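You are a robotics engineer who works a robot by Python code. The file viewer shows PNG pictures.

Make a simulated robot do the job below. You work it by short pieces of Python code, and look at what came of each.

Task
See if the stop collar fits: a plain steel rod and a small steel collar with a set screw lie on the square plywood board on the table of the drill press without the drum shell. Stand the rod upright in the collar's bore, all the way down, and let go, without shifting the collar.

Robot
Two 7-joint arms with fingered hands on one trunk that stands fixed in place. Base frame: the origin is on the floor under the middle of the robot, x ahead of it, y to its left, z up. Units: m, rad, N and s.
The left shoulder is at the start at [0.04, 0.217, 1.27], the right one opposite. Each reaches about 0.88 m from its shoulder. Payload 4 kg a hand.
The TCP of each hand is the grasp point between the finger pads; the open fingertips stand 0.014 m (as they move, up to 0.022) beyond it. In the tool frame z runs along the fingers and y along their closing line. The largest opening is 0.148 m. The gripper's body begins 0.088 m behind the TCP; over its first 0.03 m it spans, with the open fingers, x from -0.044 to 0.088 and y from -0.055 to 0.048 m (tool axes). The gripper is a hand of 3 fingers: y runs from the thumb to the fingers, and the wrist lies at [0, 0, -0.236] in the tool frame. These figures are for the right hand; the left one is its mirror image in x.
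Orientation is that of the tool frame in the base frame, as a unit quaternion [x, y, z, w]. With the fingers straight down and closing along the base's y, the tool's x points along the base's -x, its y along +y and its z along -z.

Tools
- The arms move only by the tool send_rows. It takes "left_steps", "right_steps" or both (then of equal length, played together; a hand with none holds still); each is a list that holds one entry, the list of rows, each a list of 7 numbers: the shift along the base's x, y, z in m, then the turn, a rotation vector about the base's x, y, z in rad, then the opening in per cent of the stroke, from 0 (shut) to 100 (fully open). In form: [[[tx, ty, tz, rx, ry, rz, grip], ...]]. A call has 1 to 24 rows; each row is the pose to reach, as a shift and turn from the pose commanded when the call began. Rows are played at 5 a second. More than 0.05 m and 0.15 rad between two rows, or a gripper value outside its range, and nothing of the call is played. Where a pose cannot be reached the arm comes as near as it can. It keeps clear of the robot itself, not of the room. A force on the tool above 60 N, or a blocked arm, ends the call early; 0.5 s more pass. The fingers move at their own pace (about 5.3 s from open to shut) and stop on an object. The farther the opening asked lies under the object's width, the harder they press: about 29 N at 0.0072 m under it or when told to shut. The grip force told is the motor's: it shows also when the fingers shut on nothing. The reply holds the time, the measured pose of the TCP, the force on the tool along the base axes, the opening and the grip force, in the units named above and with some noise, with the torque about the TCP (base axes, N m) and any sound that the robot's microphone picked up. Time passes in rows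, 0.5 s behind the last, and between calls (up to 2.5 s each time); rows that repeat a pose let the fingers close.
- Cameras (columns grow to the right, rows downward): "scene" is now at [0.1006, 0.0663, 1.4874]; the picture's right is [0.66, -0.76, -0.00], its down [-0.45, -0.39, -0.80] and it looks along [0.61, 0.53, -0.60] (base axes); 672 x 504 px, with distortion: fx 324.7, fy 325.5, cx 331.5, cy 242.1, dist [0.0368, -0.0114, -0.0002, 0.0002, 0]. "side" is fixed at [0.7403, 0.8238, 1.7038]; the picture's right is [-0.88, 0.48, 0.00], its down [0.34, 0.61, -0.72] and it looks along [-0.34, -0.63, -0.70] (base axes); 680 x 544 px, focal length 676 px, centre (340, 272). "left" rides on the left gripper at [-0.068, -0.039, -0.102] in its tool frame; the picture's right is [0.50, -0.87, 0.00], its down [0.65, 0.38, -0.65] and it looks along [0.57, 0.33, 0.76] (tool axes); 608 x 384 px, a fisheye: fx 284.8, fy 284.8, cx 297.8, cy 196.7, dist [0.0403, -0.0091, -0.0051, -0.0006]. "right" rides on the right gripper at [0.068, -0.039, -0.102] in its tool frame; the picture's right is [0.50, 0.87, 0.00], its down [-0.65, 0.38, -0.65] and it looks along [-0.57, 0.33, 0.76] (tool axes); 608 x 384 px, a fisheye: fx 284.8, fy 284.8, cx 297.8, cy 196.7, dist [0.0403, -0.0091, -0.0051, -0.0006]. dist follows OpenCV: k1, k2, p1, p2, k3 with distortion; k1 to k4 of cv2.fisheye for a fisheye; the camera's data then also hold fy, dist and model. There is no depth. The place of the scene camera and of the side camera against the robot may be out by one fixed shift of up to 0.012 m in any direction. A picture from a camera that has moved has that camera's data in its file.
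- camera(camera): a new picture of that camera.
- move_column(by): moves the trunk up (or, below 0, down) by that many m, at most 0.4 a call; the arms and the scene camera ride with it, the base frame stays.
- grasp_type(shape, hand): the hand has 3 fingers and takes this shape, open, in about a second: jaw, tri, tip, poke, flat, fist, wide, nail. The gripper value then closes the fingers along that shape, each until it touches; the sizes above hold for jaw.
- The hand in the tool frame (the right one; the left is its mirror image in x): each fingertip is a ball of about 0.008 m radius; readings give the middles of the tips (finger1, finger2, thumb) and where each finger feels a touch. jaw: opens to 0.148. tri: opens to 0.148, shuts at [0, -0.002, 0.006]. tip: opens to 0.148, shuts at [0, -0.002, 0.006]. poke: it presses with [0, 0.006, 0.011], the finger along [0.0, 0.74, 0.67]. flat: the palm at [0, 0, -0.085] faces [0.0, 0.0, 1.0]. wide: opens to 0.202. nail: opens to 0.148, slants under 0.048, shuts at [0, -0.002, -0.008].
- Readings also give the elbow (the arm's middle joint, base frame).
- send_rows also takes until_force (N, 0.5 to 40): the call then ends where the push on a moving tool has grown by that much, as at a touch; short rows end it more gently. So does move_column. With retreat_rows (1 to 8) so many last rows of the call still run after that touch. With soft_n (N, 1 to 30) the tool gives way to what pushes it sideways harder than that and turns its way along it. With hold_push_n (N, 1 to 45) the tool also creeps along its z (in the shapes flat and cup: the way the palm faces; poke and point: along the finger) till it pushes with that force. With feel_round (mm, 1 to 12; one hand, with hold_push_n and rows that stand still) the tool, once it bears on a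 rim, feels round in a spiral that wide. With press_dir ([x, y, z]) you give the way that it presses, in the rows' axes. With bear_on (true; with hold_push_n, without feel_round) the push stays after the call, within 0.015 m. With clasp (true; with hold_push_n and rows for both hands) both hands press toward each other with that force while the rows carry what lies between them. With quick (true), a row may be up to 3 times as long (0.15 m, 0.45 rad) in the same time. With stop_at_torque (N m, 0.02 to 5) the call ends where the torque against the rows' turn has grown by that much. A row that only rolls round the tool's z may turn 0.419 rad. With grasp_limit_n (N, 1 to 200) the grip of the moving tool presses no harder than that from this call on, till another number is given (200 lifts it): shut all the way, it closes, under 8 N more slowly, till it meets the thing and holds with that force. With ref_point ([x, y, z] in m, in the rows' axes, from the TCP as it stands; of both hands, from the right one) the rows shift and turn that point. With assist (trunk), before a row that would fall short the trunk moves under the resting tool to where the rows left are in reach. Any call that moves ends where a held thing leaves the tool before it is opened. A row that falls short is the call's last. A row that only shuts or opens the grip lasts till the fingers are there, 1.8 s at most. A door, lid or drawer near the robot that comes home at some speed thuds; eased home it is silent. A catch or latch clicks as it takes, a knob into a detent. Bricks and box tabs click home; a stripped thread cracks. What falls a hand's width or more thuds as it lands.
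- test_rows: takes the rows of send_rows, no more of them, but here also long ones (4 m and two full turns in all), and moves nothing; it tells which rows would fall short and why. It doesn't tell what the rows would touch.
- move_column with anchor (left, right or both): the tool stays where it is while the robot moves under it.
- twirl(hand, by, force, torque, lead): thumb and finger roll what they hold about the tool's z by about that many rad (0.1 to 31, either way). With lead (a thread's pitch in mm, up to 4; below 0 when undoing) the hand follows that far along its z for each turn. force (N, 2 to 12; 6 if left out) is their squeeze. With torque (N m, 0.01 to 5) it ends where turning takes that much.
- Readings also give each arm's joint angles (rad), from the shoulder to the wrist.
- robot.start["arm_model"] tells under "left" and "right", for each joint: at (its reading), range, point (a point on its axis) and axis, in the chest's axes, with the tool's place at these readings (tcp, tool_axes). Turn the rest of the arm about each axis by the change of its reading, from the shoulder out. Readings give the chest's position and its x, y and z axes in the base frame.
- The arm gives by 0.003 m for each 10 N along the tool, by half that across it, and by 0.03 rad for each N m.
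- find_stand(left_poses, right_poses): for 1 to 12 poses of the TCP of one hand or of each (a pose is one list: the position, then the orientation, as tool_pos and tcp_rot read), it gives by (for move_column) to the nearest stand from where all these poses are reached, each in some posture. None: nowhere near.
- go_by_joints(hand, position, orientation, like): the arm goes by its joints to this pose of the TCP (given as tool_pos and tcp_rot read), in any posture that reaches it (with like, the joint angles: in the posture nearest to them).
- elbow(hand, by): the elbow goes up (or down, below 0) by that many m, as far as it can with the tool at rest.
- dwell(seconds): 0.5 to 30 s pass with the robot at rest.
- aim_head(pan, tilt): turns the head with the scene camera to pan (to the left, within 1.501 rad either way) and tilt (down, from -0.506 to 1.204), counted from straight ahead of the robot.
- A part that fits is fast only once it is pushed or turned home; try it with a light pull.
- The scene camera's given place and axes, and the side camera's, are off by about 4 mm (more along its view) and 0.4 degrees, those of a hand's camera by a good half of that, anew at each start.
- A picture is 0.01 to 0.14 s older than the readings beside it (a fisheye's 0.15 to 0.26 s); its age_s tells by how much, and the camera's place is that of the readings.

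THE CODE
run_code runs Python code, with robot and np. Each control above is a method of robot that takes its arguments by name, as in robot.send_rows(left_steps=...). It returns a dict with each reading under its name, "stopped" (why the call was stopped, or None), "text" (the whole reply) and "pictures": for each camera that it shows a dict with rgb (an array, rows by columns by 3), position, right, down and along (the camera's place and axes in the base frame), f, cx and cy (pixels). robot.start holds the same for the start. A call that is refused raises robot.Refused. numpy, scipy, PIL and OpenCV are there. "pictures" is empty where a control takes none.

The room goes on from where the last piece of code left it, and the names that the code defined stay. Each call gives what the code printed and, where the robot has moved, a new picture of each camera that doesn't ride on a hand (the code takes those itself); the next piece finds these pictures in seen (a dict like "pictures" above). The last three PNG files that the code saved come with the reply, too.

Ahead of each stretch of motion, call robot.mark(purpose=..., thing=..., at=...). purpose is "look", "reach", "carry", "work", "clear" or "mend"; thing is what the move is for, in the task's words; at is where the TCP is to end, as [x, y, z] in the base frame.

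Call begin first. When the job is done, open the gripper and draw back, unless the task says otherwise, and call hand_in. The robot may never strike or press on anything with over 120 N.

Request:
begin()

```text
The code runs in /workdir/runs/start0.
time_s: 0.0
left_tool_pos: [0.3749, 0.4914, 1.3639]
left_tcp_rot: [0.0, 1.0, 0.0, 0.0]
left_contact_force: [0.1, -0.6, -0.1]
left_moment: [-0.05, 0.02, 0.0]
left_finger_gap: 0.1482
left_gripper_force: 0.1
left_shape: jaw
left_fingertips: [[-0.0713, 0.0407, 0.0061], [0.0703, 0.0409, 0.0063], [0.0004, -0.082, 0.0061]]
left_joint angles: [2.166, -0.016, 1.251, 1.358, -0.024, 2.569, 2.121]
left_elbow: [0.3369, 0.2393, 1.4847]
right_tool_pos: [0.3769, 0.0699, 1.2741]
right_tcp_rot: [0.0, 1.0, 0.001, -0.001]
right_contact_force: [-0.1, 1.1, -0.4]
right_moment: [0.02, -0.02, 0.0]
right_finger_gap: 0.1478
right_gripper_force: 0.1
right_shape: jaw
right_fingertips: [[0.0708, 0.0416, 0.0063], [-0.0701, 0.041, 0.006], [-0.0002, -0.0825, 0.0058]]
right_joint angles: [2.014, 0.035, -1.316, 1.58, -1.943, 2.279, 2.402]
right_elbow: [0.3663, -0.1983, 1.4357]
trunk travel left (down, up): [-0.44, 0.066]
chest position: [0.0052, 0.0024, 1.2699]
chest axes: [[1.0, 0.0, -0.0044], [0.0, 1.0, -0.0014], [0.0044, 0.0014, 1.0]]
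head pan, tilt: [0.716, 0.634]
at 0 s; pictures: scene, side
```

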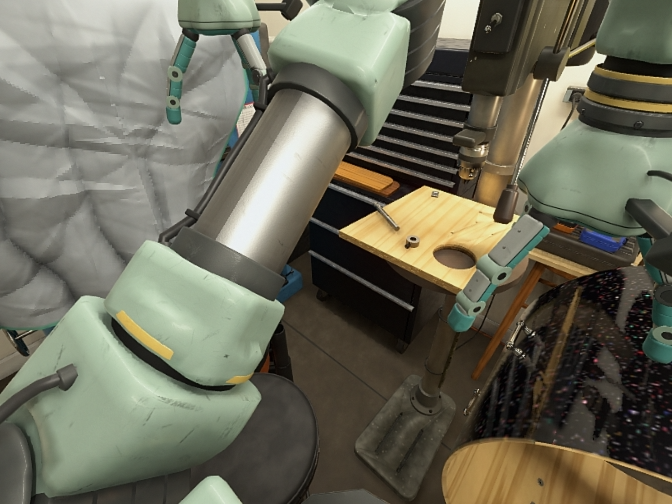

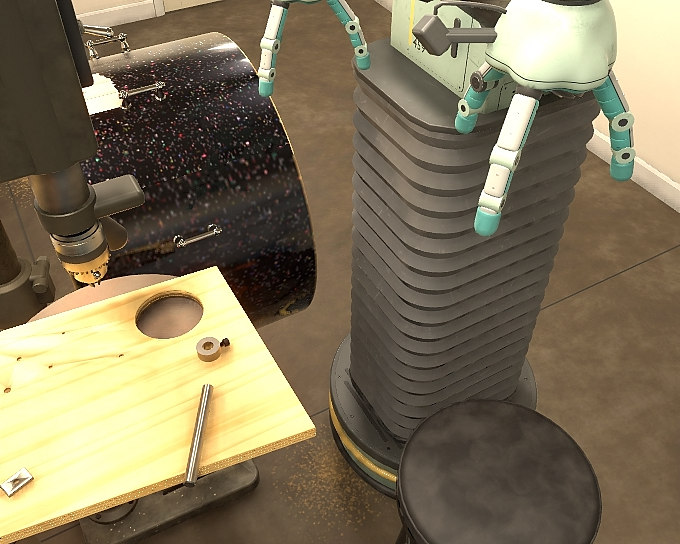

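```python
import numpy as np, cv2
from PIL import Image
print(robot.start.keys())
print(robot.start['arm_model'])
P=robot.start['pictures']
for k,v in P.items():
    print(k,{a:b for a,b in v.items() if a!='rgb'})
def crop(p,box,s,name):
    im=Image.fromarray(p['rgb']).crop(box); im=im.resize((im.width*s,im.height*s),Image.BICUBIC); im.save(name)
crop(P['side'],(150,310,270,500),6,'a.png')
crop(P['scene'],(360,180,460,270),10,'b.png')
r=robot.camera(camera='left'); print(r['text'])
Image.fromarray(r['pictures']['left']['rgb']).resize((1216,768)).save('c.png')
```

```text
dict_keys(['stopped', 'text', 'time_s', 'left_tool_pos', 'left_tcp_rot', 'left_contact_force', 'left_moment', 'left_finger_gap', 'left_gripper_force', 'left_shape', 'left_fingertips', 'left_joint angles', 'left_elbow', 'right_tool_pos', 'right_tcp_rot', 'right_contact_force', 'right_moment', 'right_finger_gap', 'right_gripper_force', 'right_shape', 'right_fingertips', 'right_joint angles', 'right_elbow', 'trunk travel left (down, up)', 'chest position', 'chest axes', 'head pan, tilt', 'pictures', 'arm_model'])
{'left': {'at': [2.16613, -0.01588, 1.25158, 1.35734, -0.02443, 2.56947, 2.12075], 'range': [[-1.15192, 2.96706], [-0.40143, 2.56563], [-2.56563, 2.56563], [0.03491, 2.51327], [-2.86234, 2.86234], [-2.86234, 2.86234], [-3.00197, 3.00197]], 'point': [[0.0344, 0.1447, 0.0012], [0.0344, 0.2148, 0.0013], [0.1248, 0.213, 0.0631], [0.3309, 0.2372, 0.2155], [0.3574, 0.3128, 0.2643], [0.3601, 0.4873, 0.3366], [0.3605, 0.4875, 0.2816]], 'axis': [[0.0, -1.0, -0.0014], [-0.5645, -0.0011, 0.8255], [-0.8254, 0.0167, -0.5644], [-0.5401, -0.3149, 0.7805], [-0.0139, -0.9239, -0.3824], [-0.4566, -0.7393, 0.4949], [-0.0081, -0.0021, 1.0]], 'slides': [False, False, False, False, False, False, False], 'tcp': [0.362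, 0.4878, 0.1009], 'tool_axes': [[-1.0, 0.0001, -0.0081], [0.0, 1.0, 0.0021], [0.0081, 0.0021, -1.0]]}, 'right': {'at': [2.01359, 0.03438, -1.31563, 1.57952, -1.94273, 2.27992, 2.40175], 'range': [[-1.15192, 2.96706], [-0.40143, 2.56563], [-2.56563, 2.56563], [0.03491, 2.51327], [-2.86234, 2.86234], [-2.86234, 2.86234], [-3.00197, 3.00197]], 'point': [[0.0344, -0.1482, 0.0008], [0.0344, -0.2183, 0.0007], [0.1331, -0.2221, 0.048], [0.3611, -0.202, 0.1658], [0.3805, -0.1168, 0.2002], [0.364, 0.0658, 0.2454], [0.3644, 0.0659, 0.1904]], 'axis': [[0.0, -1.0, -0.0014], [0.4325, 0.0012, -0.9016], [0.9011, -0.0349, 0.4322], [-0.4263, -0.2535, 0.8683], [-0.0871, 0.967, 0.2395], [-0.6358, 0.5848, -0.5038], [0.0076, 0.0021, -1.0]], 'slides': [False, False, False, False, False, False, False], 'tcp': [0.3658, 0.0663, 0.0098], 'tool_axes': [[-1.0, -0.0001, -0.0076], [-0.0001, 1.0, 0.0021], [0.0076, 0.0021, -1.0]]}}
scene {'position': array([0.1006, 0.0663, 1.4874]), 'right': array([ 0.6557, -0.755 , -0.0019]), 'down': array([-0.4504, -0.3892, -0.8035]), 'along': array([ 0.6059,  0.5277, -0.5953]), 'f': 324.7, 'cx': 331.5, 'cy': 242.1, 'fy': 325.5, 'dist': array([ 0.0368, -0.0114, -0.0002,  0.0002,  0.    ]), 'model': 'radial', 'age_s': 0.127}
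right {'position': array([0.3092, 0.0315, 1.3757]), 'right': array([-0.5008,  0.8656, -0.0014]), 'down': array([0.6549, 0.3799, 0.6532]), 'along': array([ 0.5659,  0.3263, -0.7571]), 'f': 284.8, 'cx': 297.8, 'cy': 196.7, 'fy': 284.8, 'dist': array([ 0.0403, -0.0091, -0.0051, -0.0006]), 'model': 'fisheye', 'age_s': 0.194}
left {'position': array([0.4421, 0.4523, 1.4655]), 'right': array([-5.024e-01, -8.646e-01, -5.000e-04]), 'down': array([-0.6542,  0.3797,  0.654 ]), 'along': array([-0.5653,  0.329 , -0.7565]), 'f': 284.8, 'cx': 297.8, 'cy': 196.7, 'fy': 284.8, 'dist': array([ 0.0403, -0.0091, -0.0051, -0.0006]), 'model': 'fisheye', 'age_s': 0.253}
side {'position': array([0.7403, 0.8238, 1.7038]), 'right': array([-0.8763,  0.4818,  0.    ]), 'down': array([ 0.3365,  0.6121, -0.7156]), 'along': array([-0.3448, -0.6271, -0.6985]), 'f': 676.2, 'cx': 340.0, 'cy': 272.0, 'age_s': 0.114}
taken
at 0 s; pictures: a.png, b.png, c.png
```

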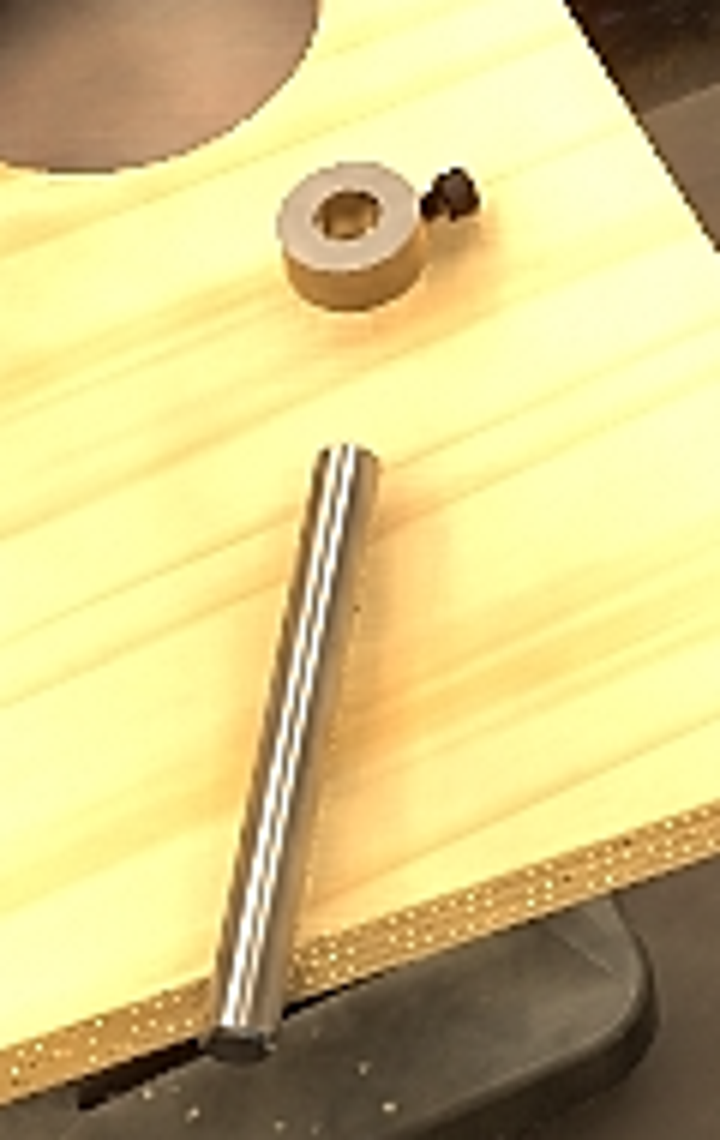

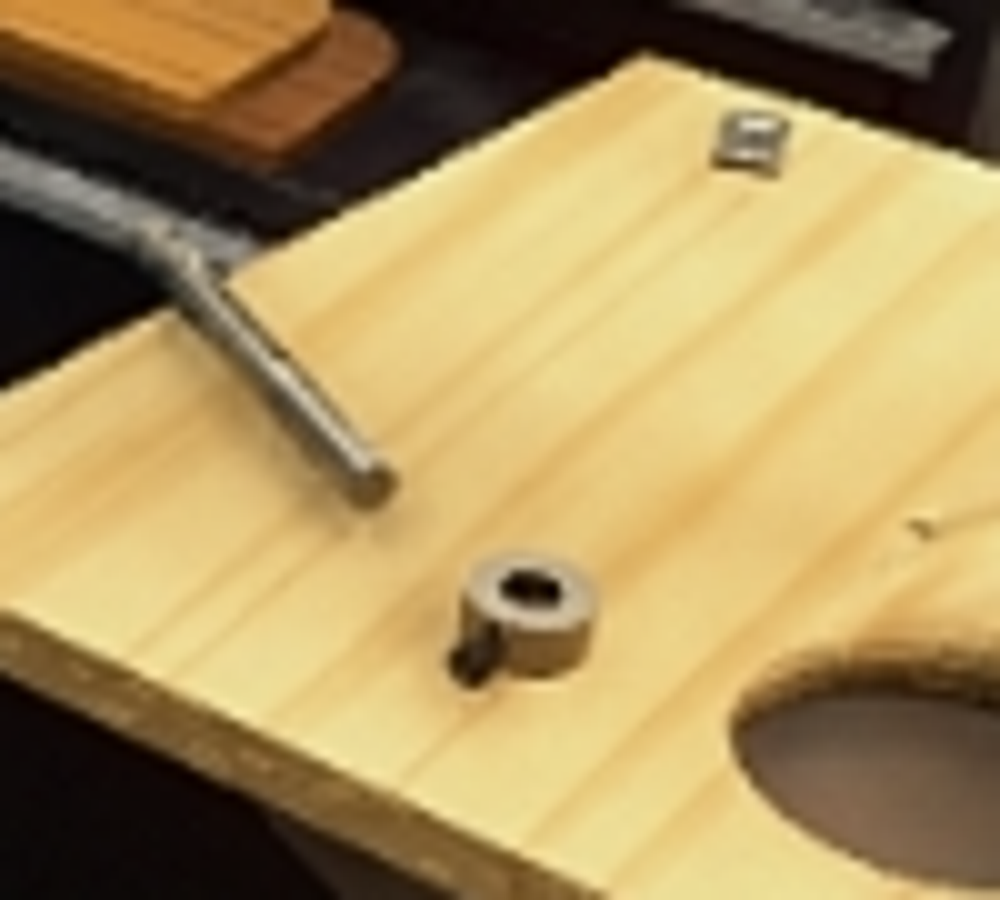

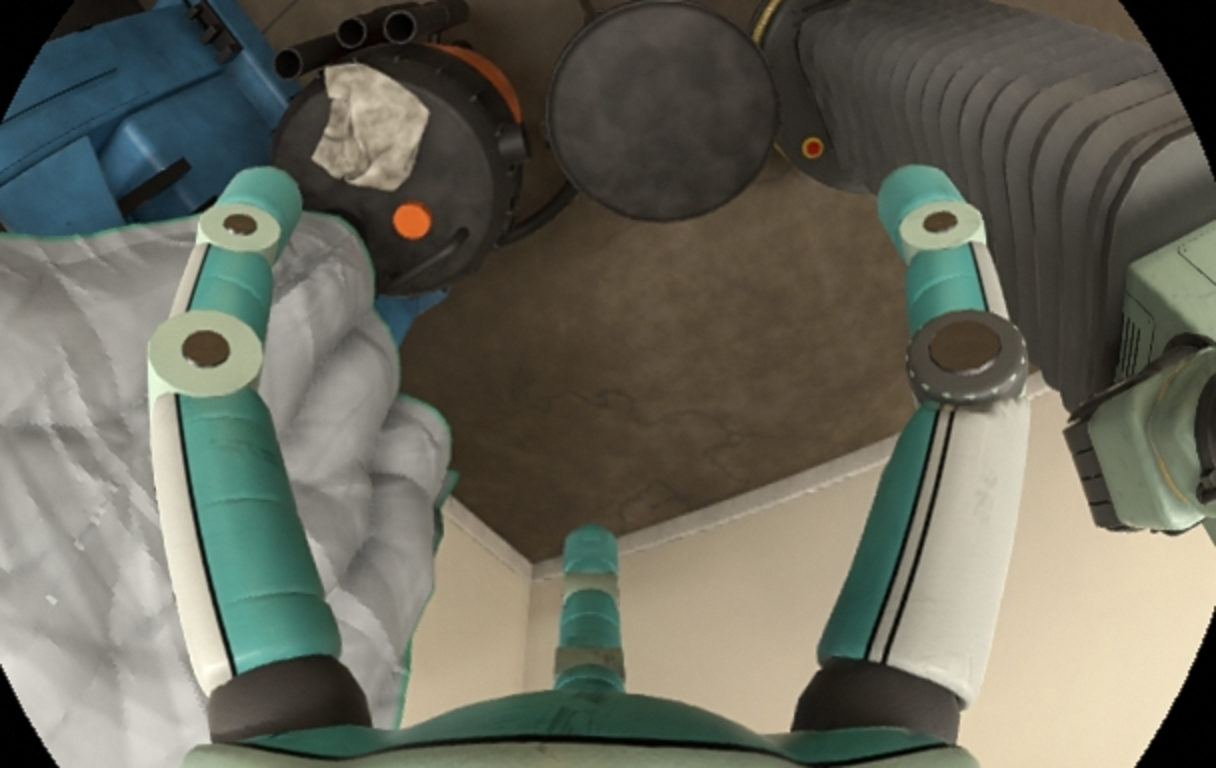

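```python
from scipy.spatial.transform import Rotation as Rot
from scipy.optimize import least_squares
def Kof(p): return np.array([[p['f'],0,p['cx']],[0,p.get('fy',p['f']),p['cy']],[0,0,1.]])
def Rc(p):
    M=np.array([p['right'],p['down'],p['along']]).T
    u,s,vt=np.linalg.svd(M); return u@vt
def ray(p,uv):
    uv=np.array(uv,float).reshape(1,1,2); K=Kof(p)
    m=p.get('model')
    if m=='fisheye': n=cv2.fisheye.undistortPoints(uv,K,np.array(p['dist'],float))[0,0]
    elif m=='radial': n=cv2.undistortPoints(uv,K,np.array(p['dist'],float))[0,0]
    else: n=np.array([(uv[0,0,0]-K[0,2])/K[0,0],(uv[0,0,1]-K[1,2])/K[1,1]])
    d=Rc(p)@np.array([n[0],n[1],1.]); return np.array(p['position'],float),d/np.linalg.norm(d)
def proj(p,X):
    X=np.atleast_2d(np.array(X,float)); c=(X-p['position'])@Rc(p); K=Kof(p); m=p.get('model')
    if m=='fisheye':
        r=np.hypot(c[:,0],c[:,1]); th=np.arctan2(r,c[:,2]); k=p['dist']
        td=th*(1+k[0]*th**2+k[1]*th**4+k[2]*th**6+k[3]*th**8)
        x=c[:,0]/np.maximum(r,1e-12)*td; y=c[:,1]/np.maximum(r,1e-12)*td
        return np.c_[K[0,0]*x+K[0,2],K[1,1]*y+K[1,2]]
    d=np.array(p['dist'],float) if m=='radial' else np.zeros(5)
    return cv2.projectPoints(c,np.zeros(3),np.zeros(3),K,d)[0][:,0]
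def tri(obs):
    A=np.zeros((3,3));b=np.zeros(3);rs=[ray(p,uv) for p,uv in obs]
    for o,d in rs:
        M=np.eye(3)-np.outer(d,d);A+=M;b+=M@o
    X=np.linalg.solve(A,b)
    return X,[float(np.linalg.norm(np.cross(X-o,d))) for o,d in rs]
def onz(p,uv,z):
    o,d=ray(p,uv); return o+d*(z-o[2])/d[2]
np.set_printoptions(precision=4,suppress=True)
sd=lambda x,y:(150+(x+.5)/6-.5,310+(y+.5)/6-.5)
sc=lambda x,y:(360+(x+.5)/10-.5,180+(y+.5)/10-.5)
print('collar',tri([(P['side'],sd(348,215)),(P['scene'],sc(530,588))]))
print('rod in',tri([(P['side'],sd(348,462)),(P['scene'],sc(373,487))]))
print('rod out',tri([(P['side'],sd(240,1043)),(P['scene'],sc(160,248))]))
print('corner',tri([(P['side'],(316,428)),(P['scene'],(339,231))]))
print('nut',tri([(P['side'],(16,481)),(P['scene'],sc(752,140))]))
Image.fromarray(P['right']['rgb']).resize((1216,768),Image.BICUBIC).save('a.png')
Image.fromarray(P['scene']['rgb']).resize((1344,1008),Image.BICUBIC).save('b.png')
Image.fromarray(P['side']['rgb']).resize((1360,1088),Image.BICUBIC).save('c.png')
```

```text
collar (array([0.6314, 0.3021, 1.0855]), [9.727403774751626e-05, 9.727403774734295e-05])
rod in (array([0.6518, 0.3523, 1.0783]), [0.00015278691236491354, 0.00015278691236467163])
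rod out (array([0.7109, 0.4525, 1.0755]), [0.0016357797602361644, 0.001635779760236287])
corner (array([0.5679, 0.4528, 1.069 ]), [0.0016518987140562728, 0.001651898714056288])
nut (array([0.8628, 0.3663, 1.0747]), [2.7299049266748193e-05, 2.729904926666503e-05])
at 0 s; pictures: a.png, b.png, c.png
```

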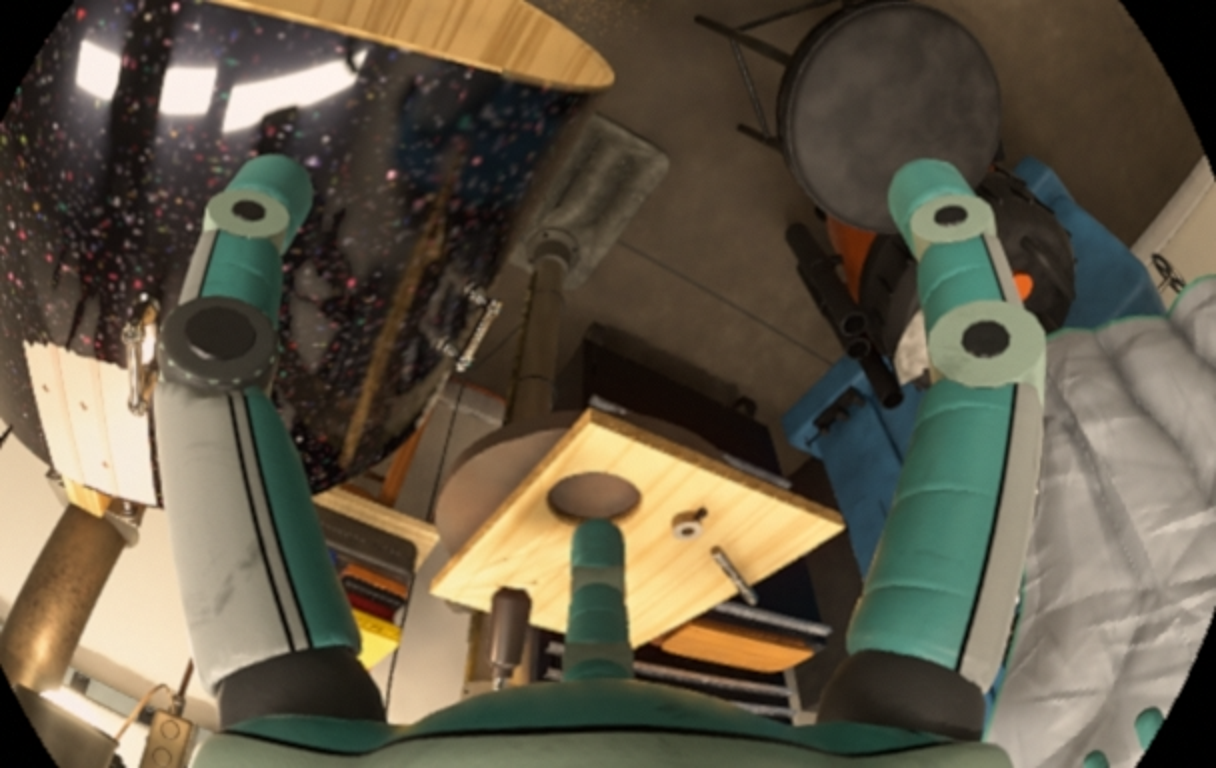

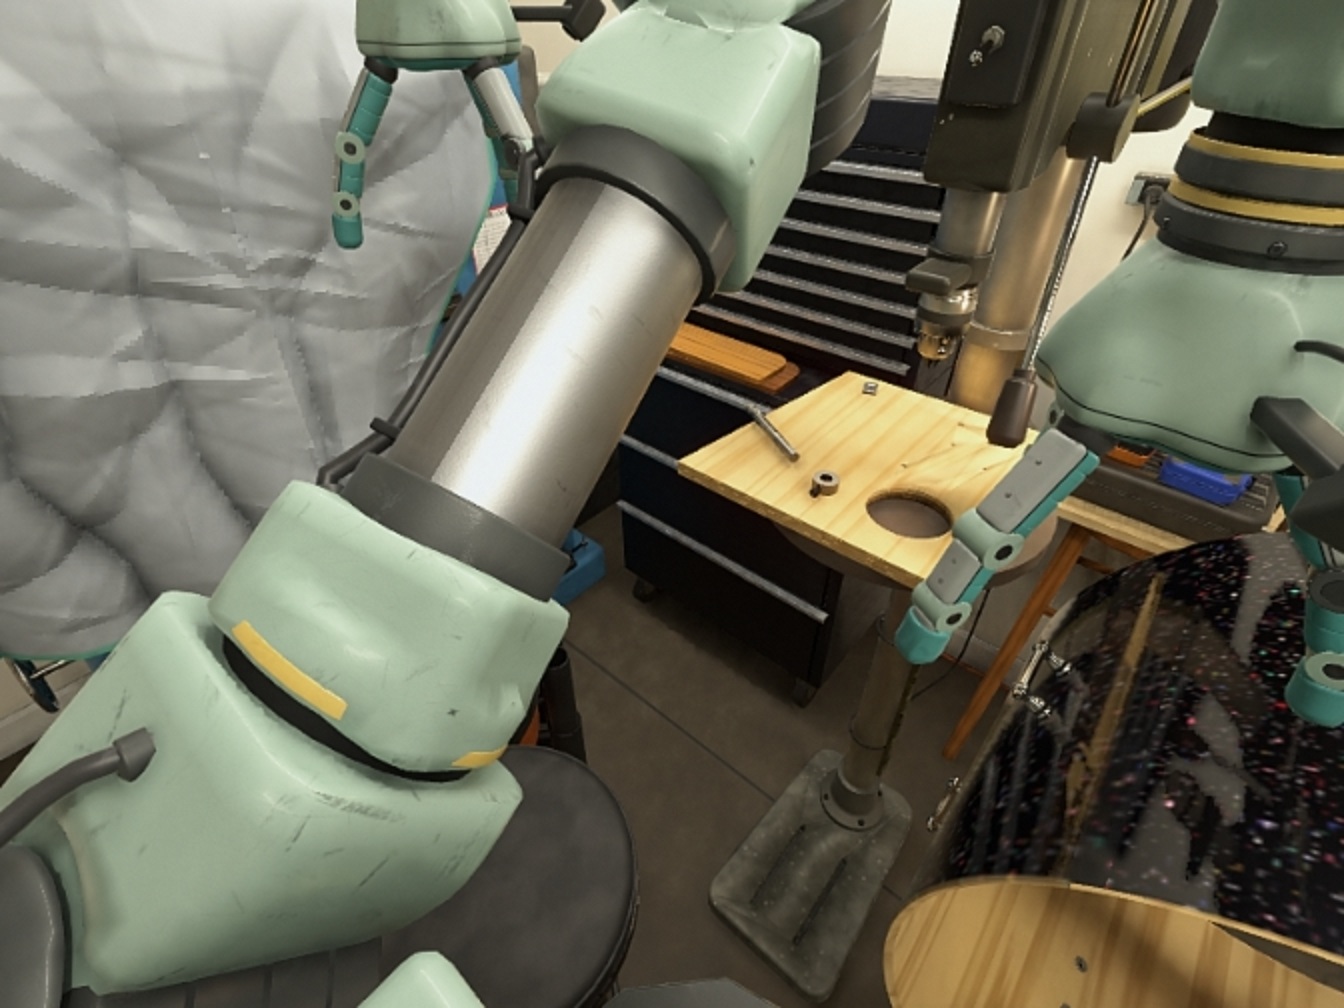

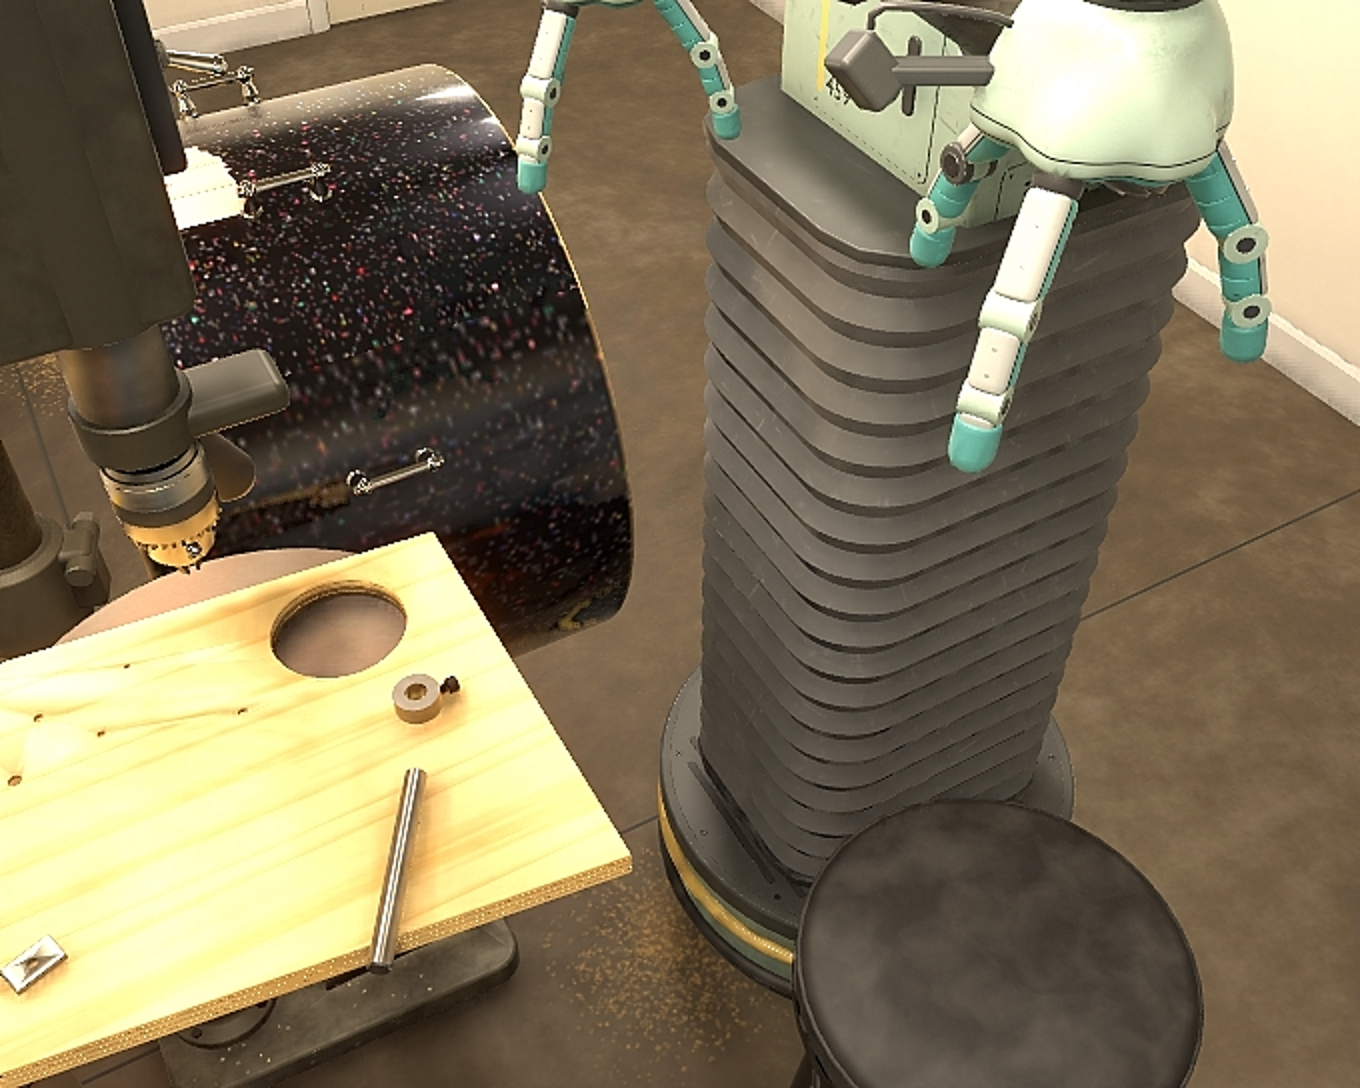

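```python
AM=robot.start['arm_model']['left']
def fk(q,chest=None,cax=None,full=False):
    chest=np.array(robot.start['chest position']) if chest is None else np.array(chest)
    cax=np.array(robot.start['chest axes']).T if cax is None else np.array(cax).T
    R=np.eye(3);t=np.zeros(3);pts=[]
    for i in range(7):
        a=np.array(AM['axis'][i]);a/=np.linalg.norm(a);p=np.array(AM['point'][i])
        pts.append(chest+cax@(R@p+t))
        Ri=Rot.from_rotvec(a*(q[i]-AM['at'][i])).as_matrix()
        t=R@(p-Ri@p)+t;R=R@Ri
    pos=chest+cax@(R@np.array(AM['tcp'])+t);Rt=cax@R@np.array(AM['tool_axes']).T
    return (pos,Rt,pts) if full else (pos,Rt)
q0=np.array(AM['at']);print(fk(q0,full=True))
for e in [0.035,0.1,0.2,0.3,0.4,0.5,0.6]:
    q=q0.copy();q[3]=e;p,R,pts=fk(q,full=True);print(e,np.linalg.norm(pts[5]-pts[1]))
A=np.array([0.6518,0.3523,1.077]);B=np.array([0.7109,0.4525,1.077]);u=(B-A)/np.linalg.norm(B-A)
def Rxz(x,z):
    z=np.array(z,float);z/=np.linalg.norm(z);x=np.array(x,float);x=x-z*(x@z);x/=np.linalg.norm(x);return np.c_[x,np.cross(z,x),z]
for s in [0.04,0.05,0.06]:
  for tilt in [0,4,8,12]:
    g=A+u*s+[0,0,0.008];rad=np.array([0.96,0.275,0]);z=np.array([0,0,-1.])+np.tan(np.radians(tilt))*rad
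    qq=Rot.from_matrix(Rxz(-u,z)).as_quat()
    try: print(s,tilt,robot.find_stand(left_poses=[list(g)+list(qq)])['text'])
    except Exception as e: print(s,tilt,e)
def tips(r,h): 
    R=Rot.from_quat(r[h+'_tcp_rot']).as_matrix();return np.array(r[h+'_tool_pos'])+np.array(r[h+'_fingertips'])@R.T
def show(p,box,s,name,pts=(),lines=(),circ=()):
    im=np.array(Image.fromarray(np.clip(p['rgb'],0,255).astype(np.uint8)).crop(box).resize(((box[2]-box[0])*s,(box[3]-box[1])*s),Image.BICUBIC))
    f=lambda uv:(np.round(((np.array(uv)-box[:2]+.5)*s-.5)*16)).astype(np.int32)
    for X in pts: cv2.circle(im,tuple(int(a) for a in f(proj(p,X)[0])),32,(255,0,0),-1,cv2.LINE_AA,4)
    for L in lines: cv2.polylines(im,[f(proj(p,L))],False,(255,0,0),1,cv2.LINE_AA,4)
    for X,r in circ:
        d=X-p['position'];d/=np.linalg.norm(d);a=np.cross(d,[0,0,1.]);a/=np.linalg.norm(a);b=np.cross(d,a);t=np.linspace(0,2*np.pi,40)[:,None]
        cv2.polylines(im,[f(proj(p,X+r*(a*np.cos(t)+b*np.sin(t))))],False,(255,0,0),1,cv2.LINE_AA,4)
    if name: Image.fromarray(im).save(name)
    return im
T=list(tips(robot.start,'left'))+list(tips(robot.start,'right'))
show(P['side'],(240,20,660,260),3,'a.png',circ=[(t,.008) for t in T])
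show(P['scene'],(140,70,672,390),3,'b.png',circ=[(t,.008) for t in T])
show(P['left'],(80,60,520,320),3,'c.png',circ=[(t,.008) for t in T[:3]])
```

```text
(array([0.3676, 0.4903, 1.3685]), array([[-1.    ,  0.    ,  0.0037],
       [ 0.0001,  1.    ,  0.0007],
       [-0.0037,  0.0007, -1.    ]]), [array([0.0396, 0.1471, 1.2707]), array([0.0396, 0.2172, 1.2707]), array([0.1303, 0.2155, 1.3322]), array([0.337 , 0.2399, 1.4836]), array([0.3638, 0.3156, 1.5322]), array([0.3668, 0.4902, 1.6042]), array([0.3669, 0.4903, 1.5492])])
0.035 0.6439728854037764
0.1 0.6452344774811571
0.2 0.6458687089055771
0.3 0.6449179310284661
0.4 0.6423846494307265
0.5 0.63827554619505
0.6 0.6326014728027551
0.04 0 by: None
0.04 4 by: None
0.04 8 by: None
0.04 12 by: 0.0
0.05 0 by: None
0.05 4 by: None
0.05 8 by: None
0.05 12 by: None
0.06 0 by: None
0.06 4 by: None
0.06 8 by: None
0.06 12 by: None
at 0 s; pictures: scene, side, a.png, b.png, c.png
```

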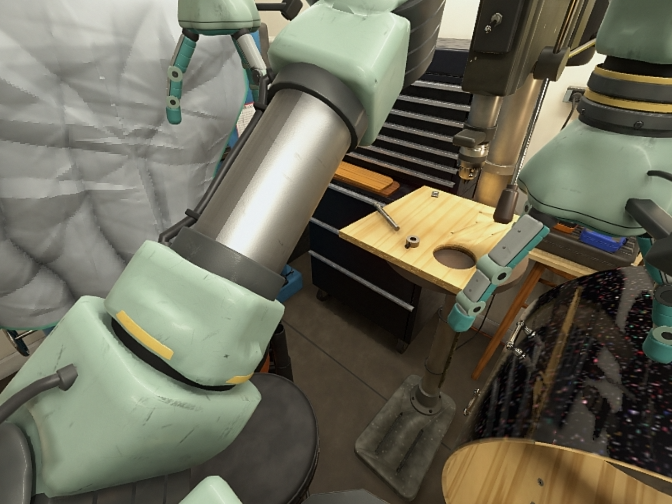

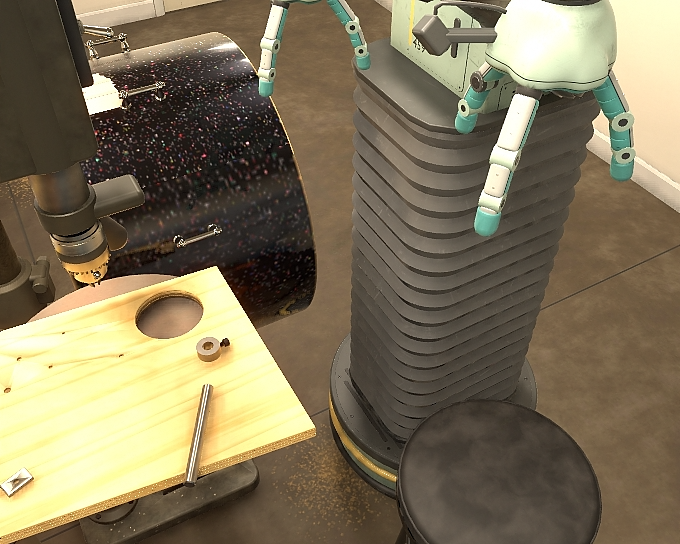

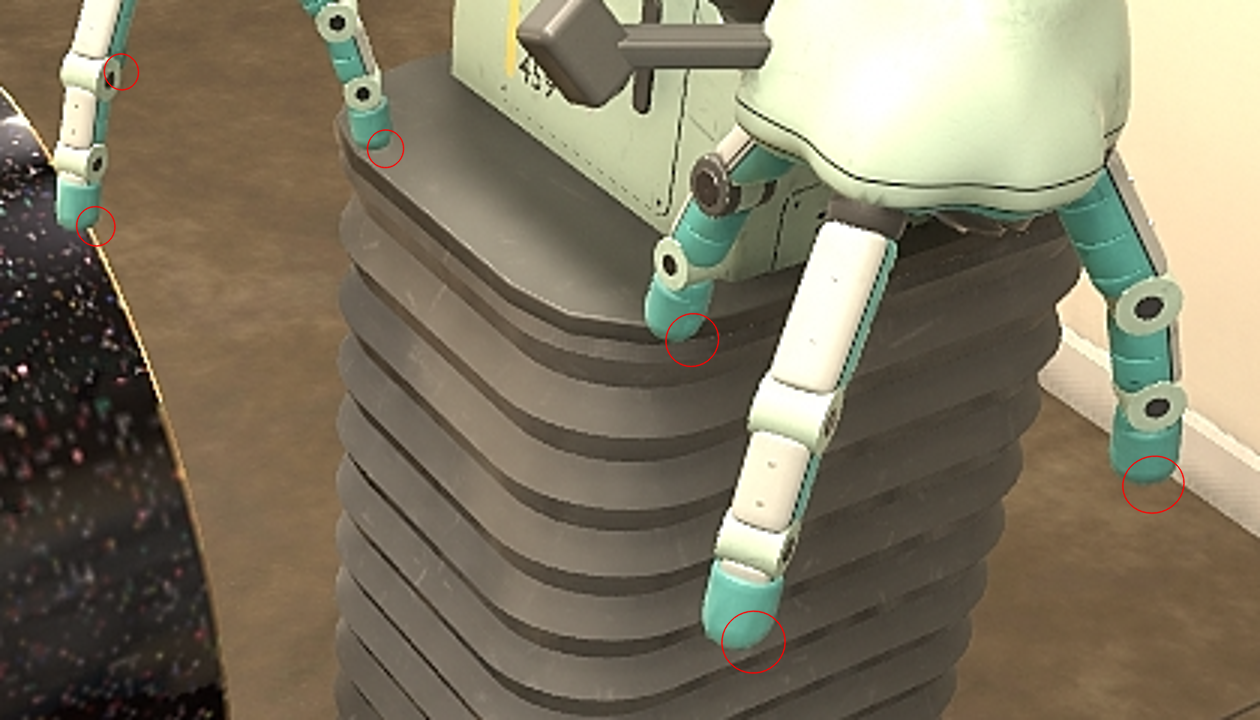

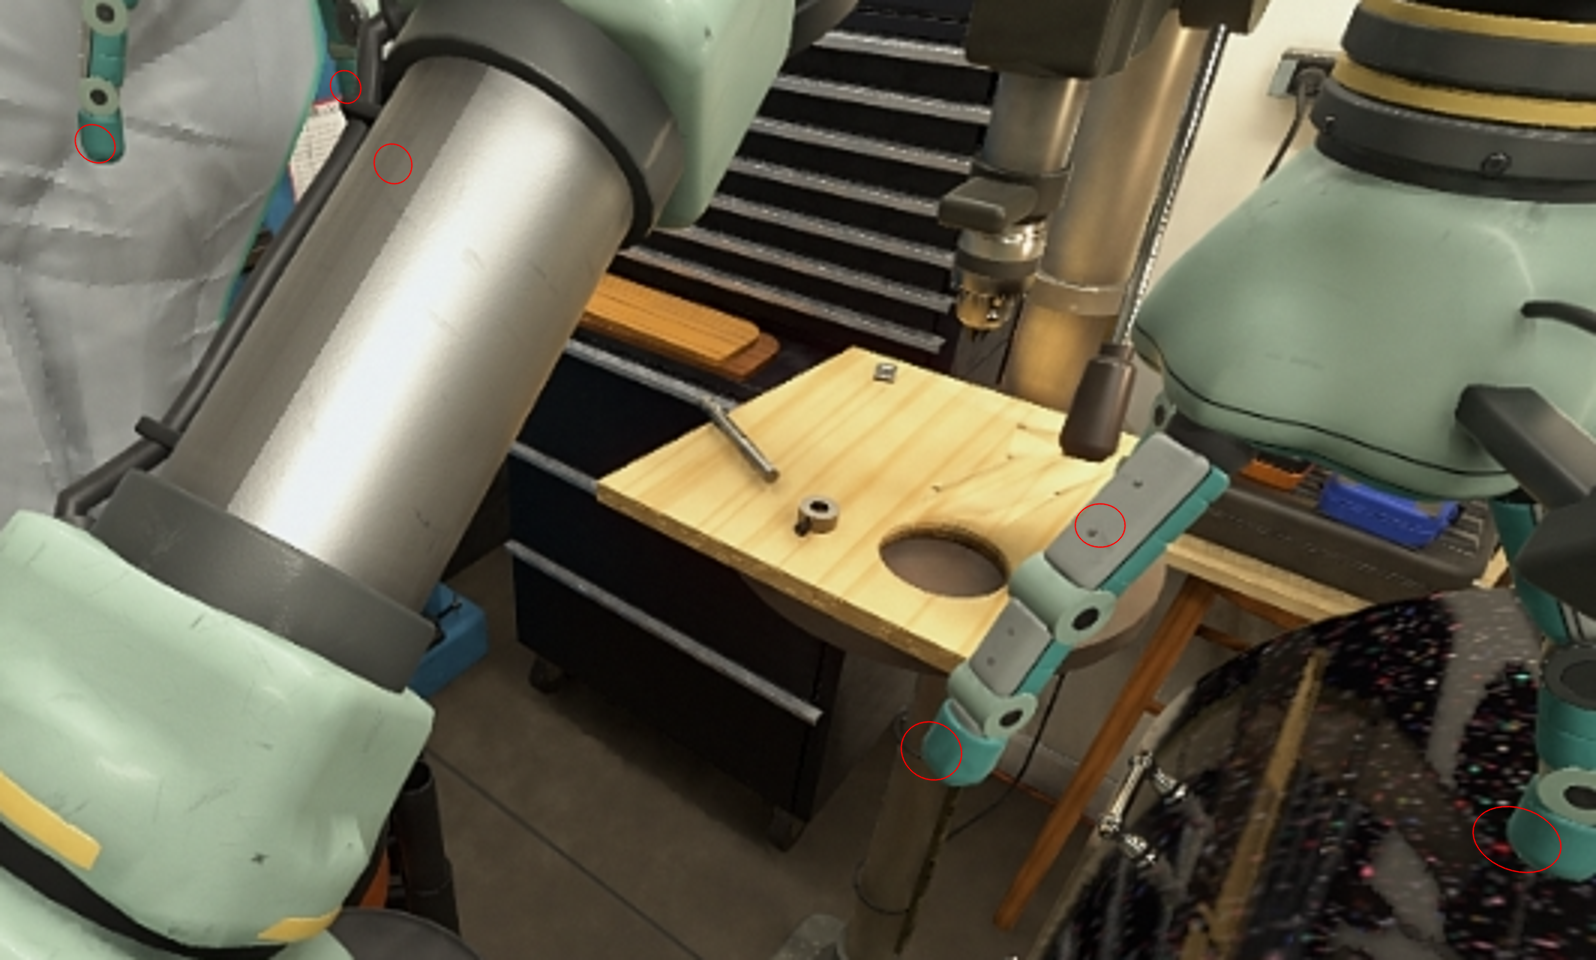

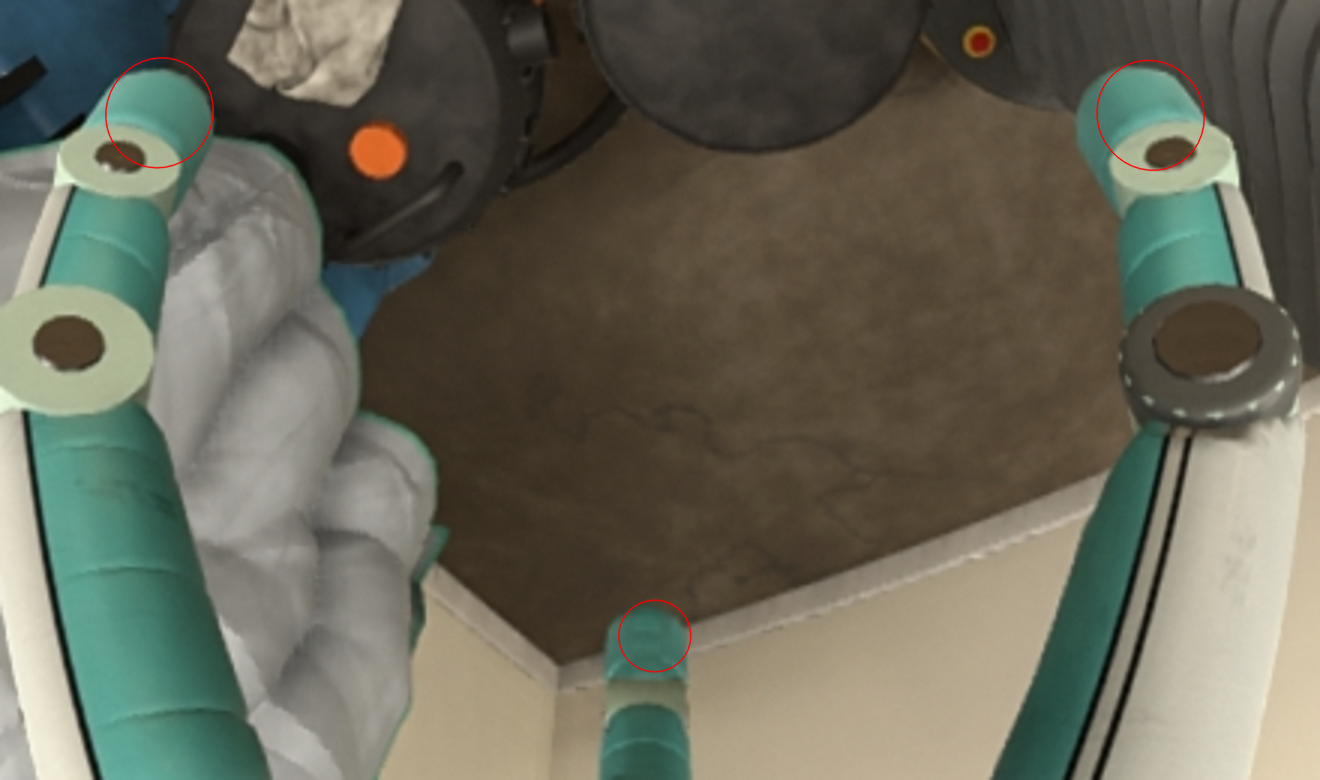

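```python
def avg(cam,n=6):
    ps=[robot.camera(camera=cam) for _ in range(n)]
    p=dict(ps[-1]['pictures'][cam]);p['rgb']=np.mean([q['pictures'][cam]['rgb'].astype(float) for q in ps],0)
    for k in ['position','right','down','along']: p[k]=np.mean([q['pictures'][cam][k] for q in ps],0)
    p['sd']=np.std([q['pictures'][cam]['position'] for q in ps],0)
    return p
S0=avg('side');C0=avg('scene');R0=avg('right')
r=robot.camera(camera='side');print(r.keys(),R0['sd'],C0['sd'])
show(S0,(0,250,330,544),4,'a.png')
show(C0,(330,140,530,310),7,'b.png')
show(R0,(205,190,435,350),6,'c.png')
```

```text
dict_keys(['stopped', 'text', 'taken', 'pictures']) [0. 0. 0.] [0. 0. 0.]
at 0 s; pictures: a.png, b.png, c.png
```

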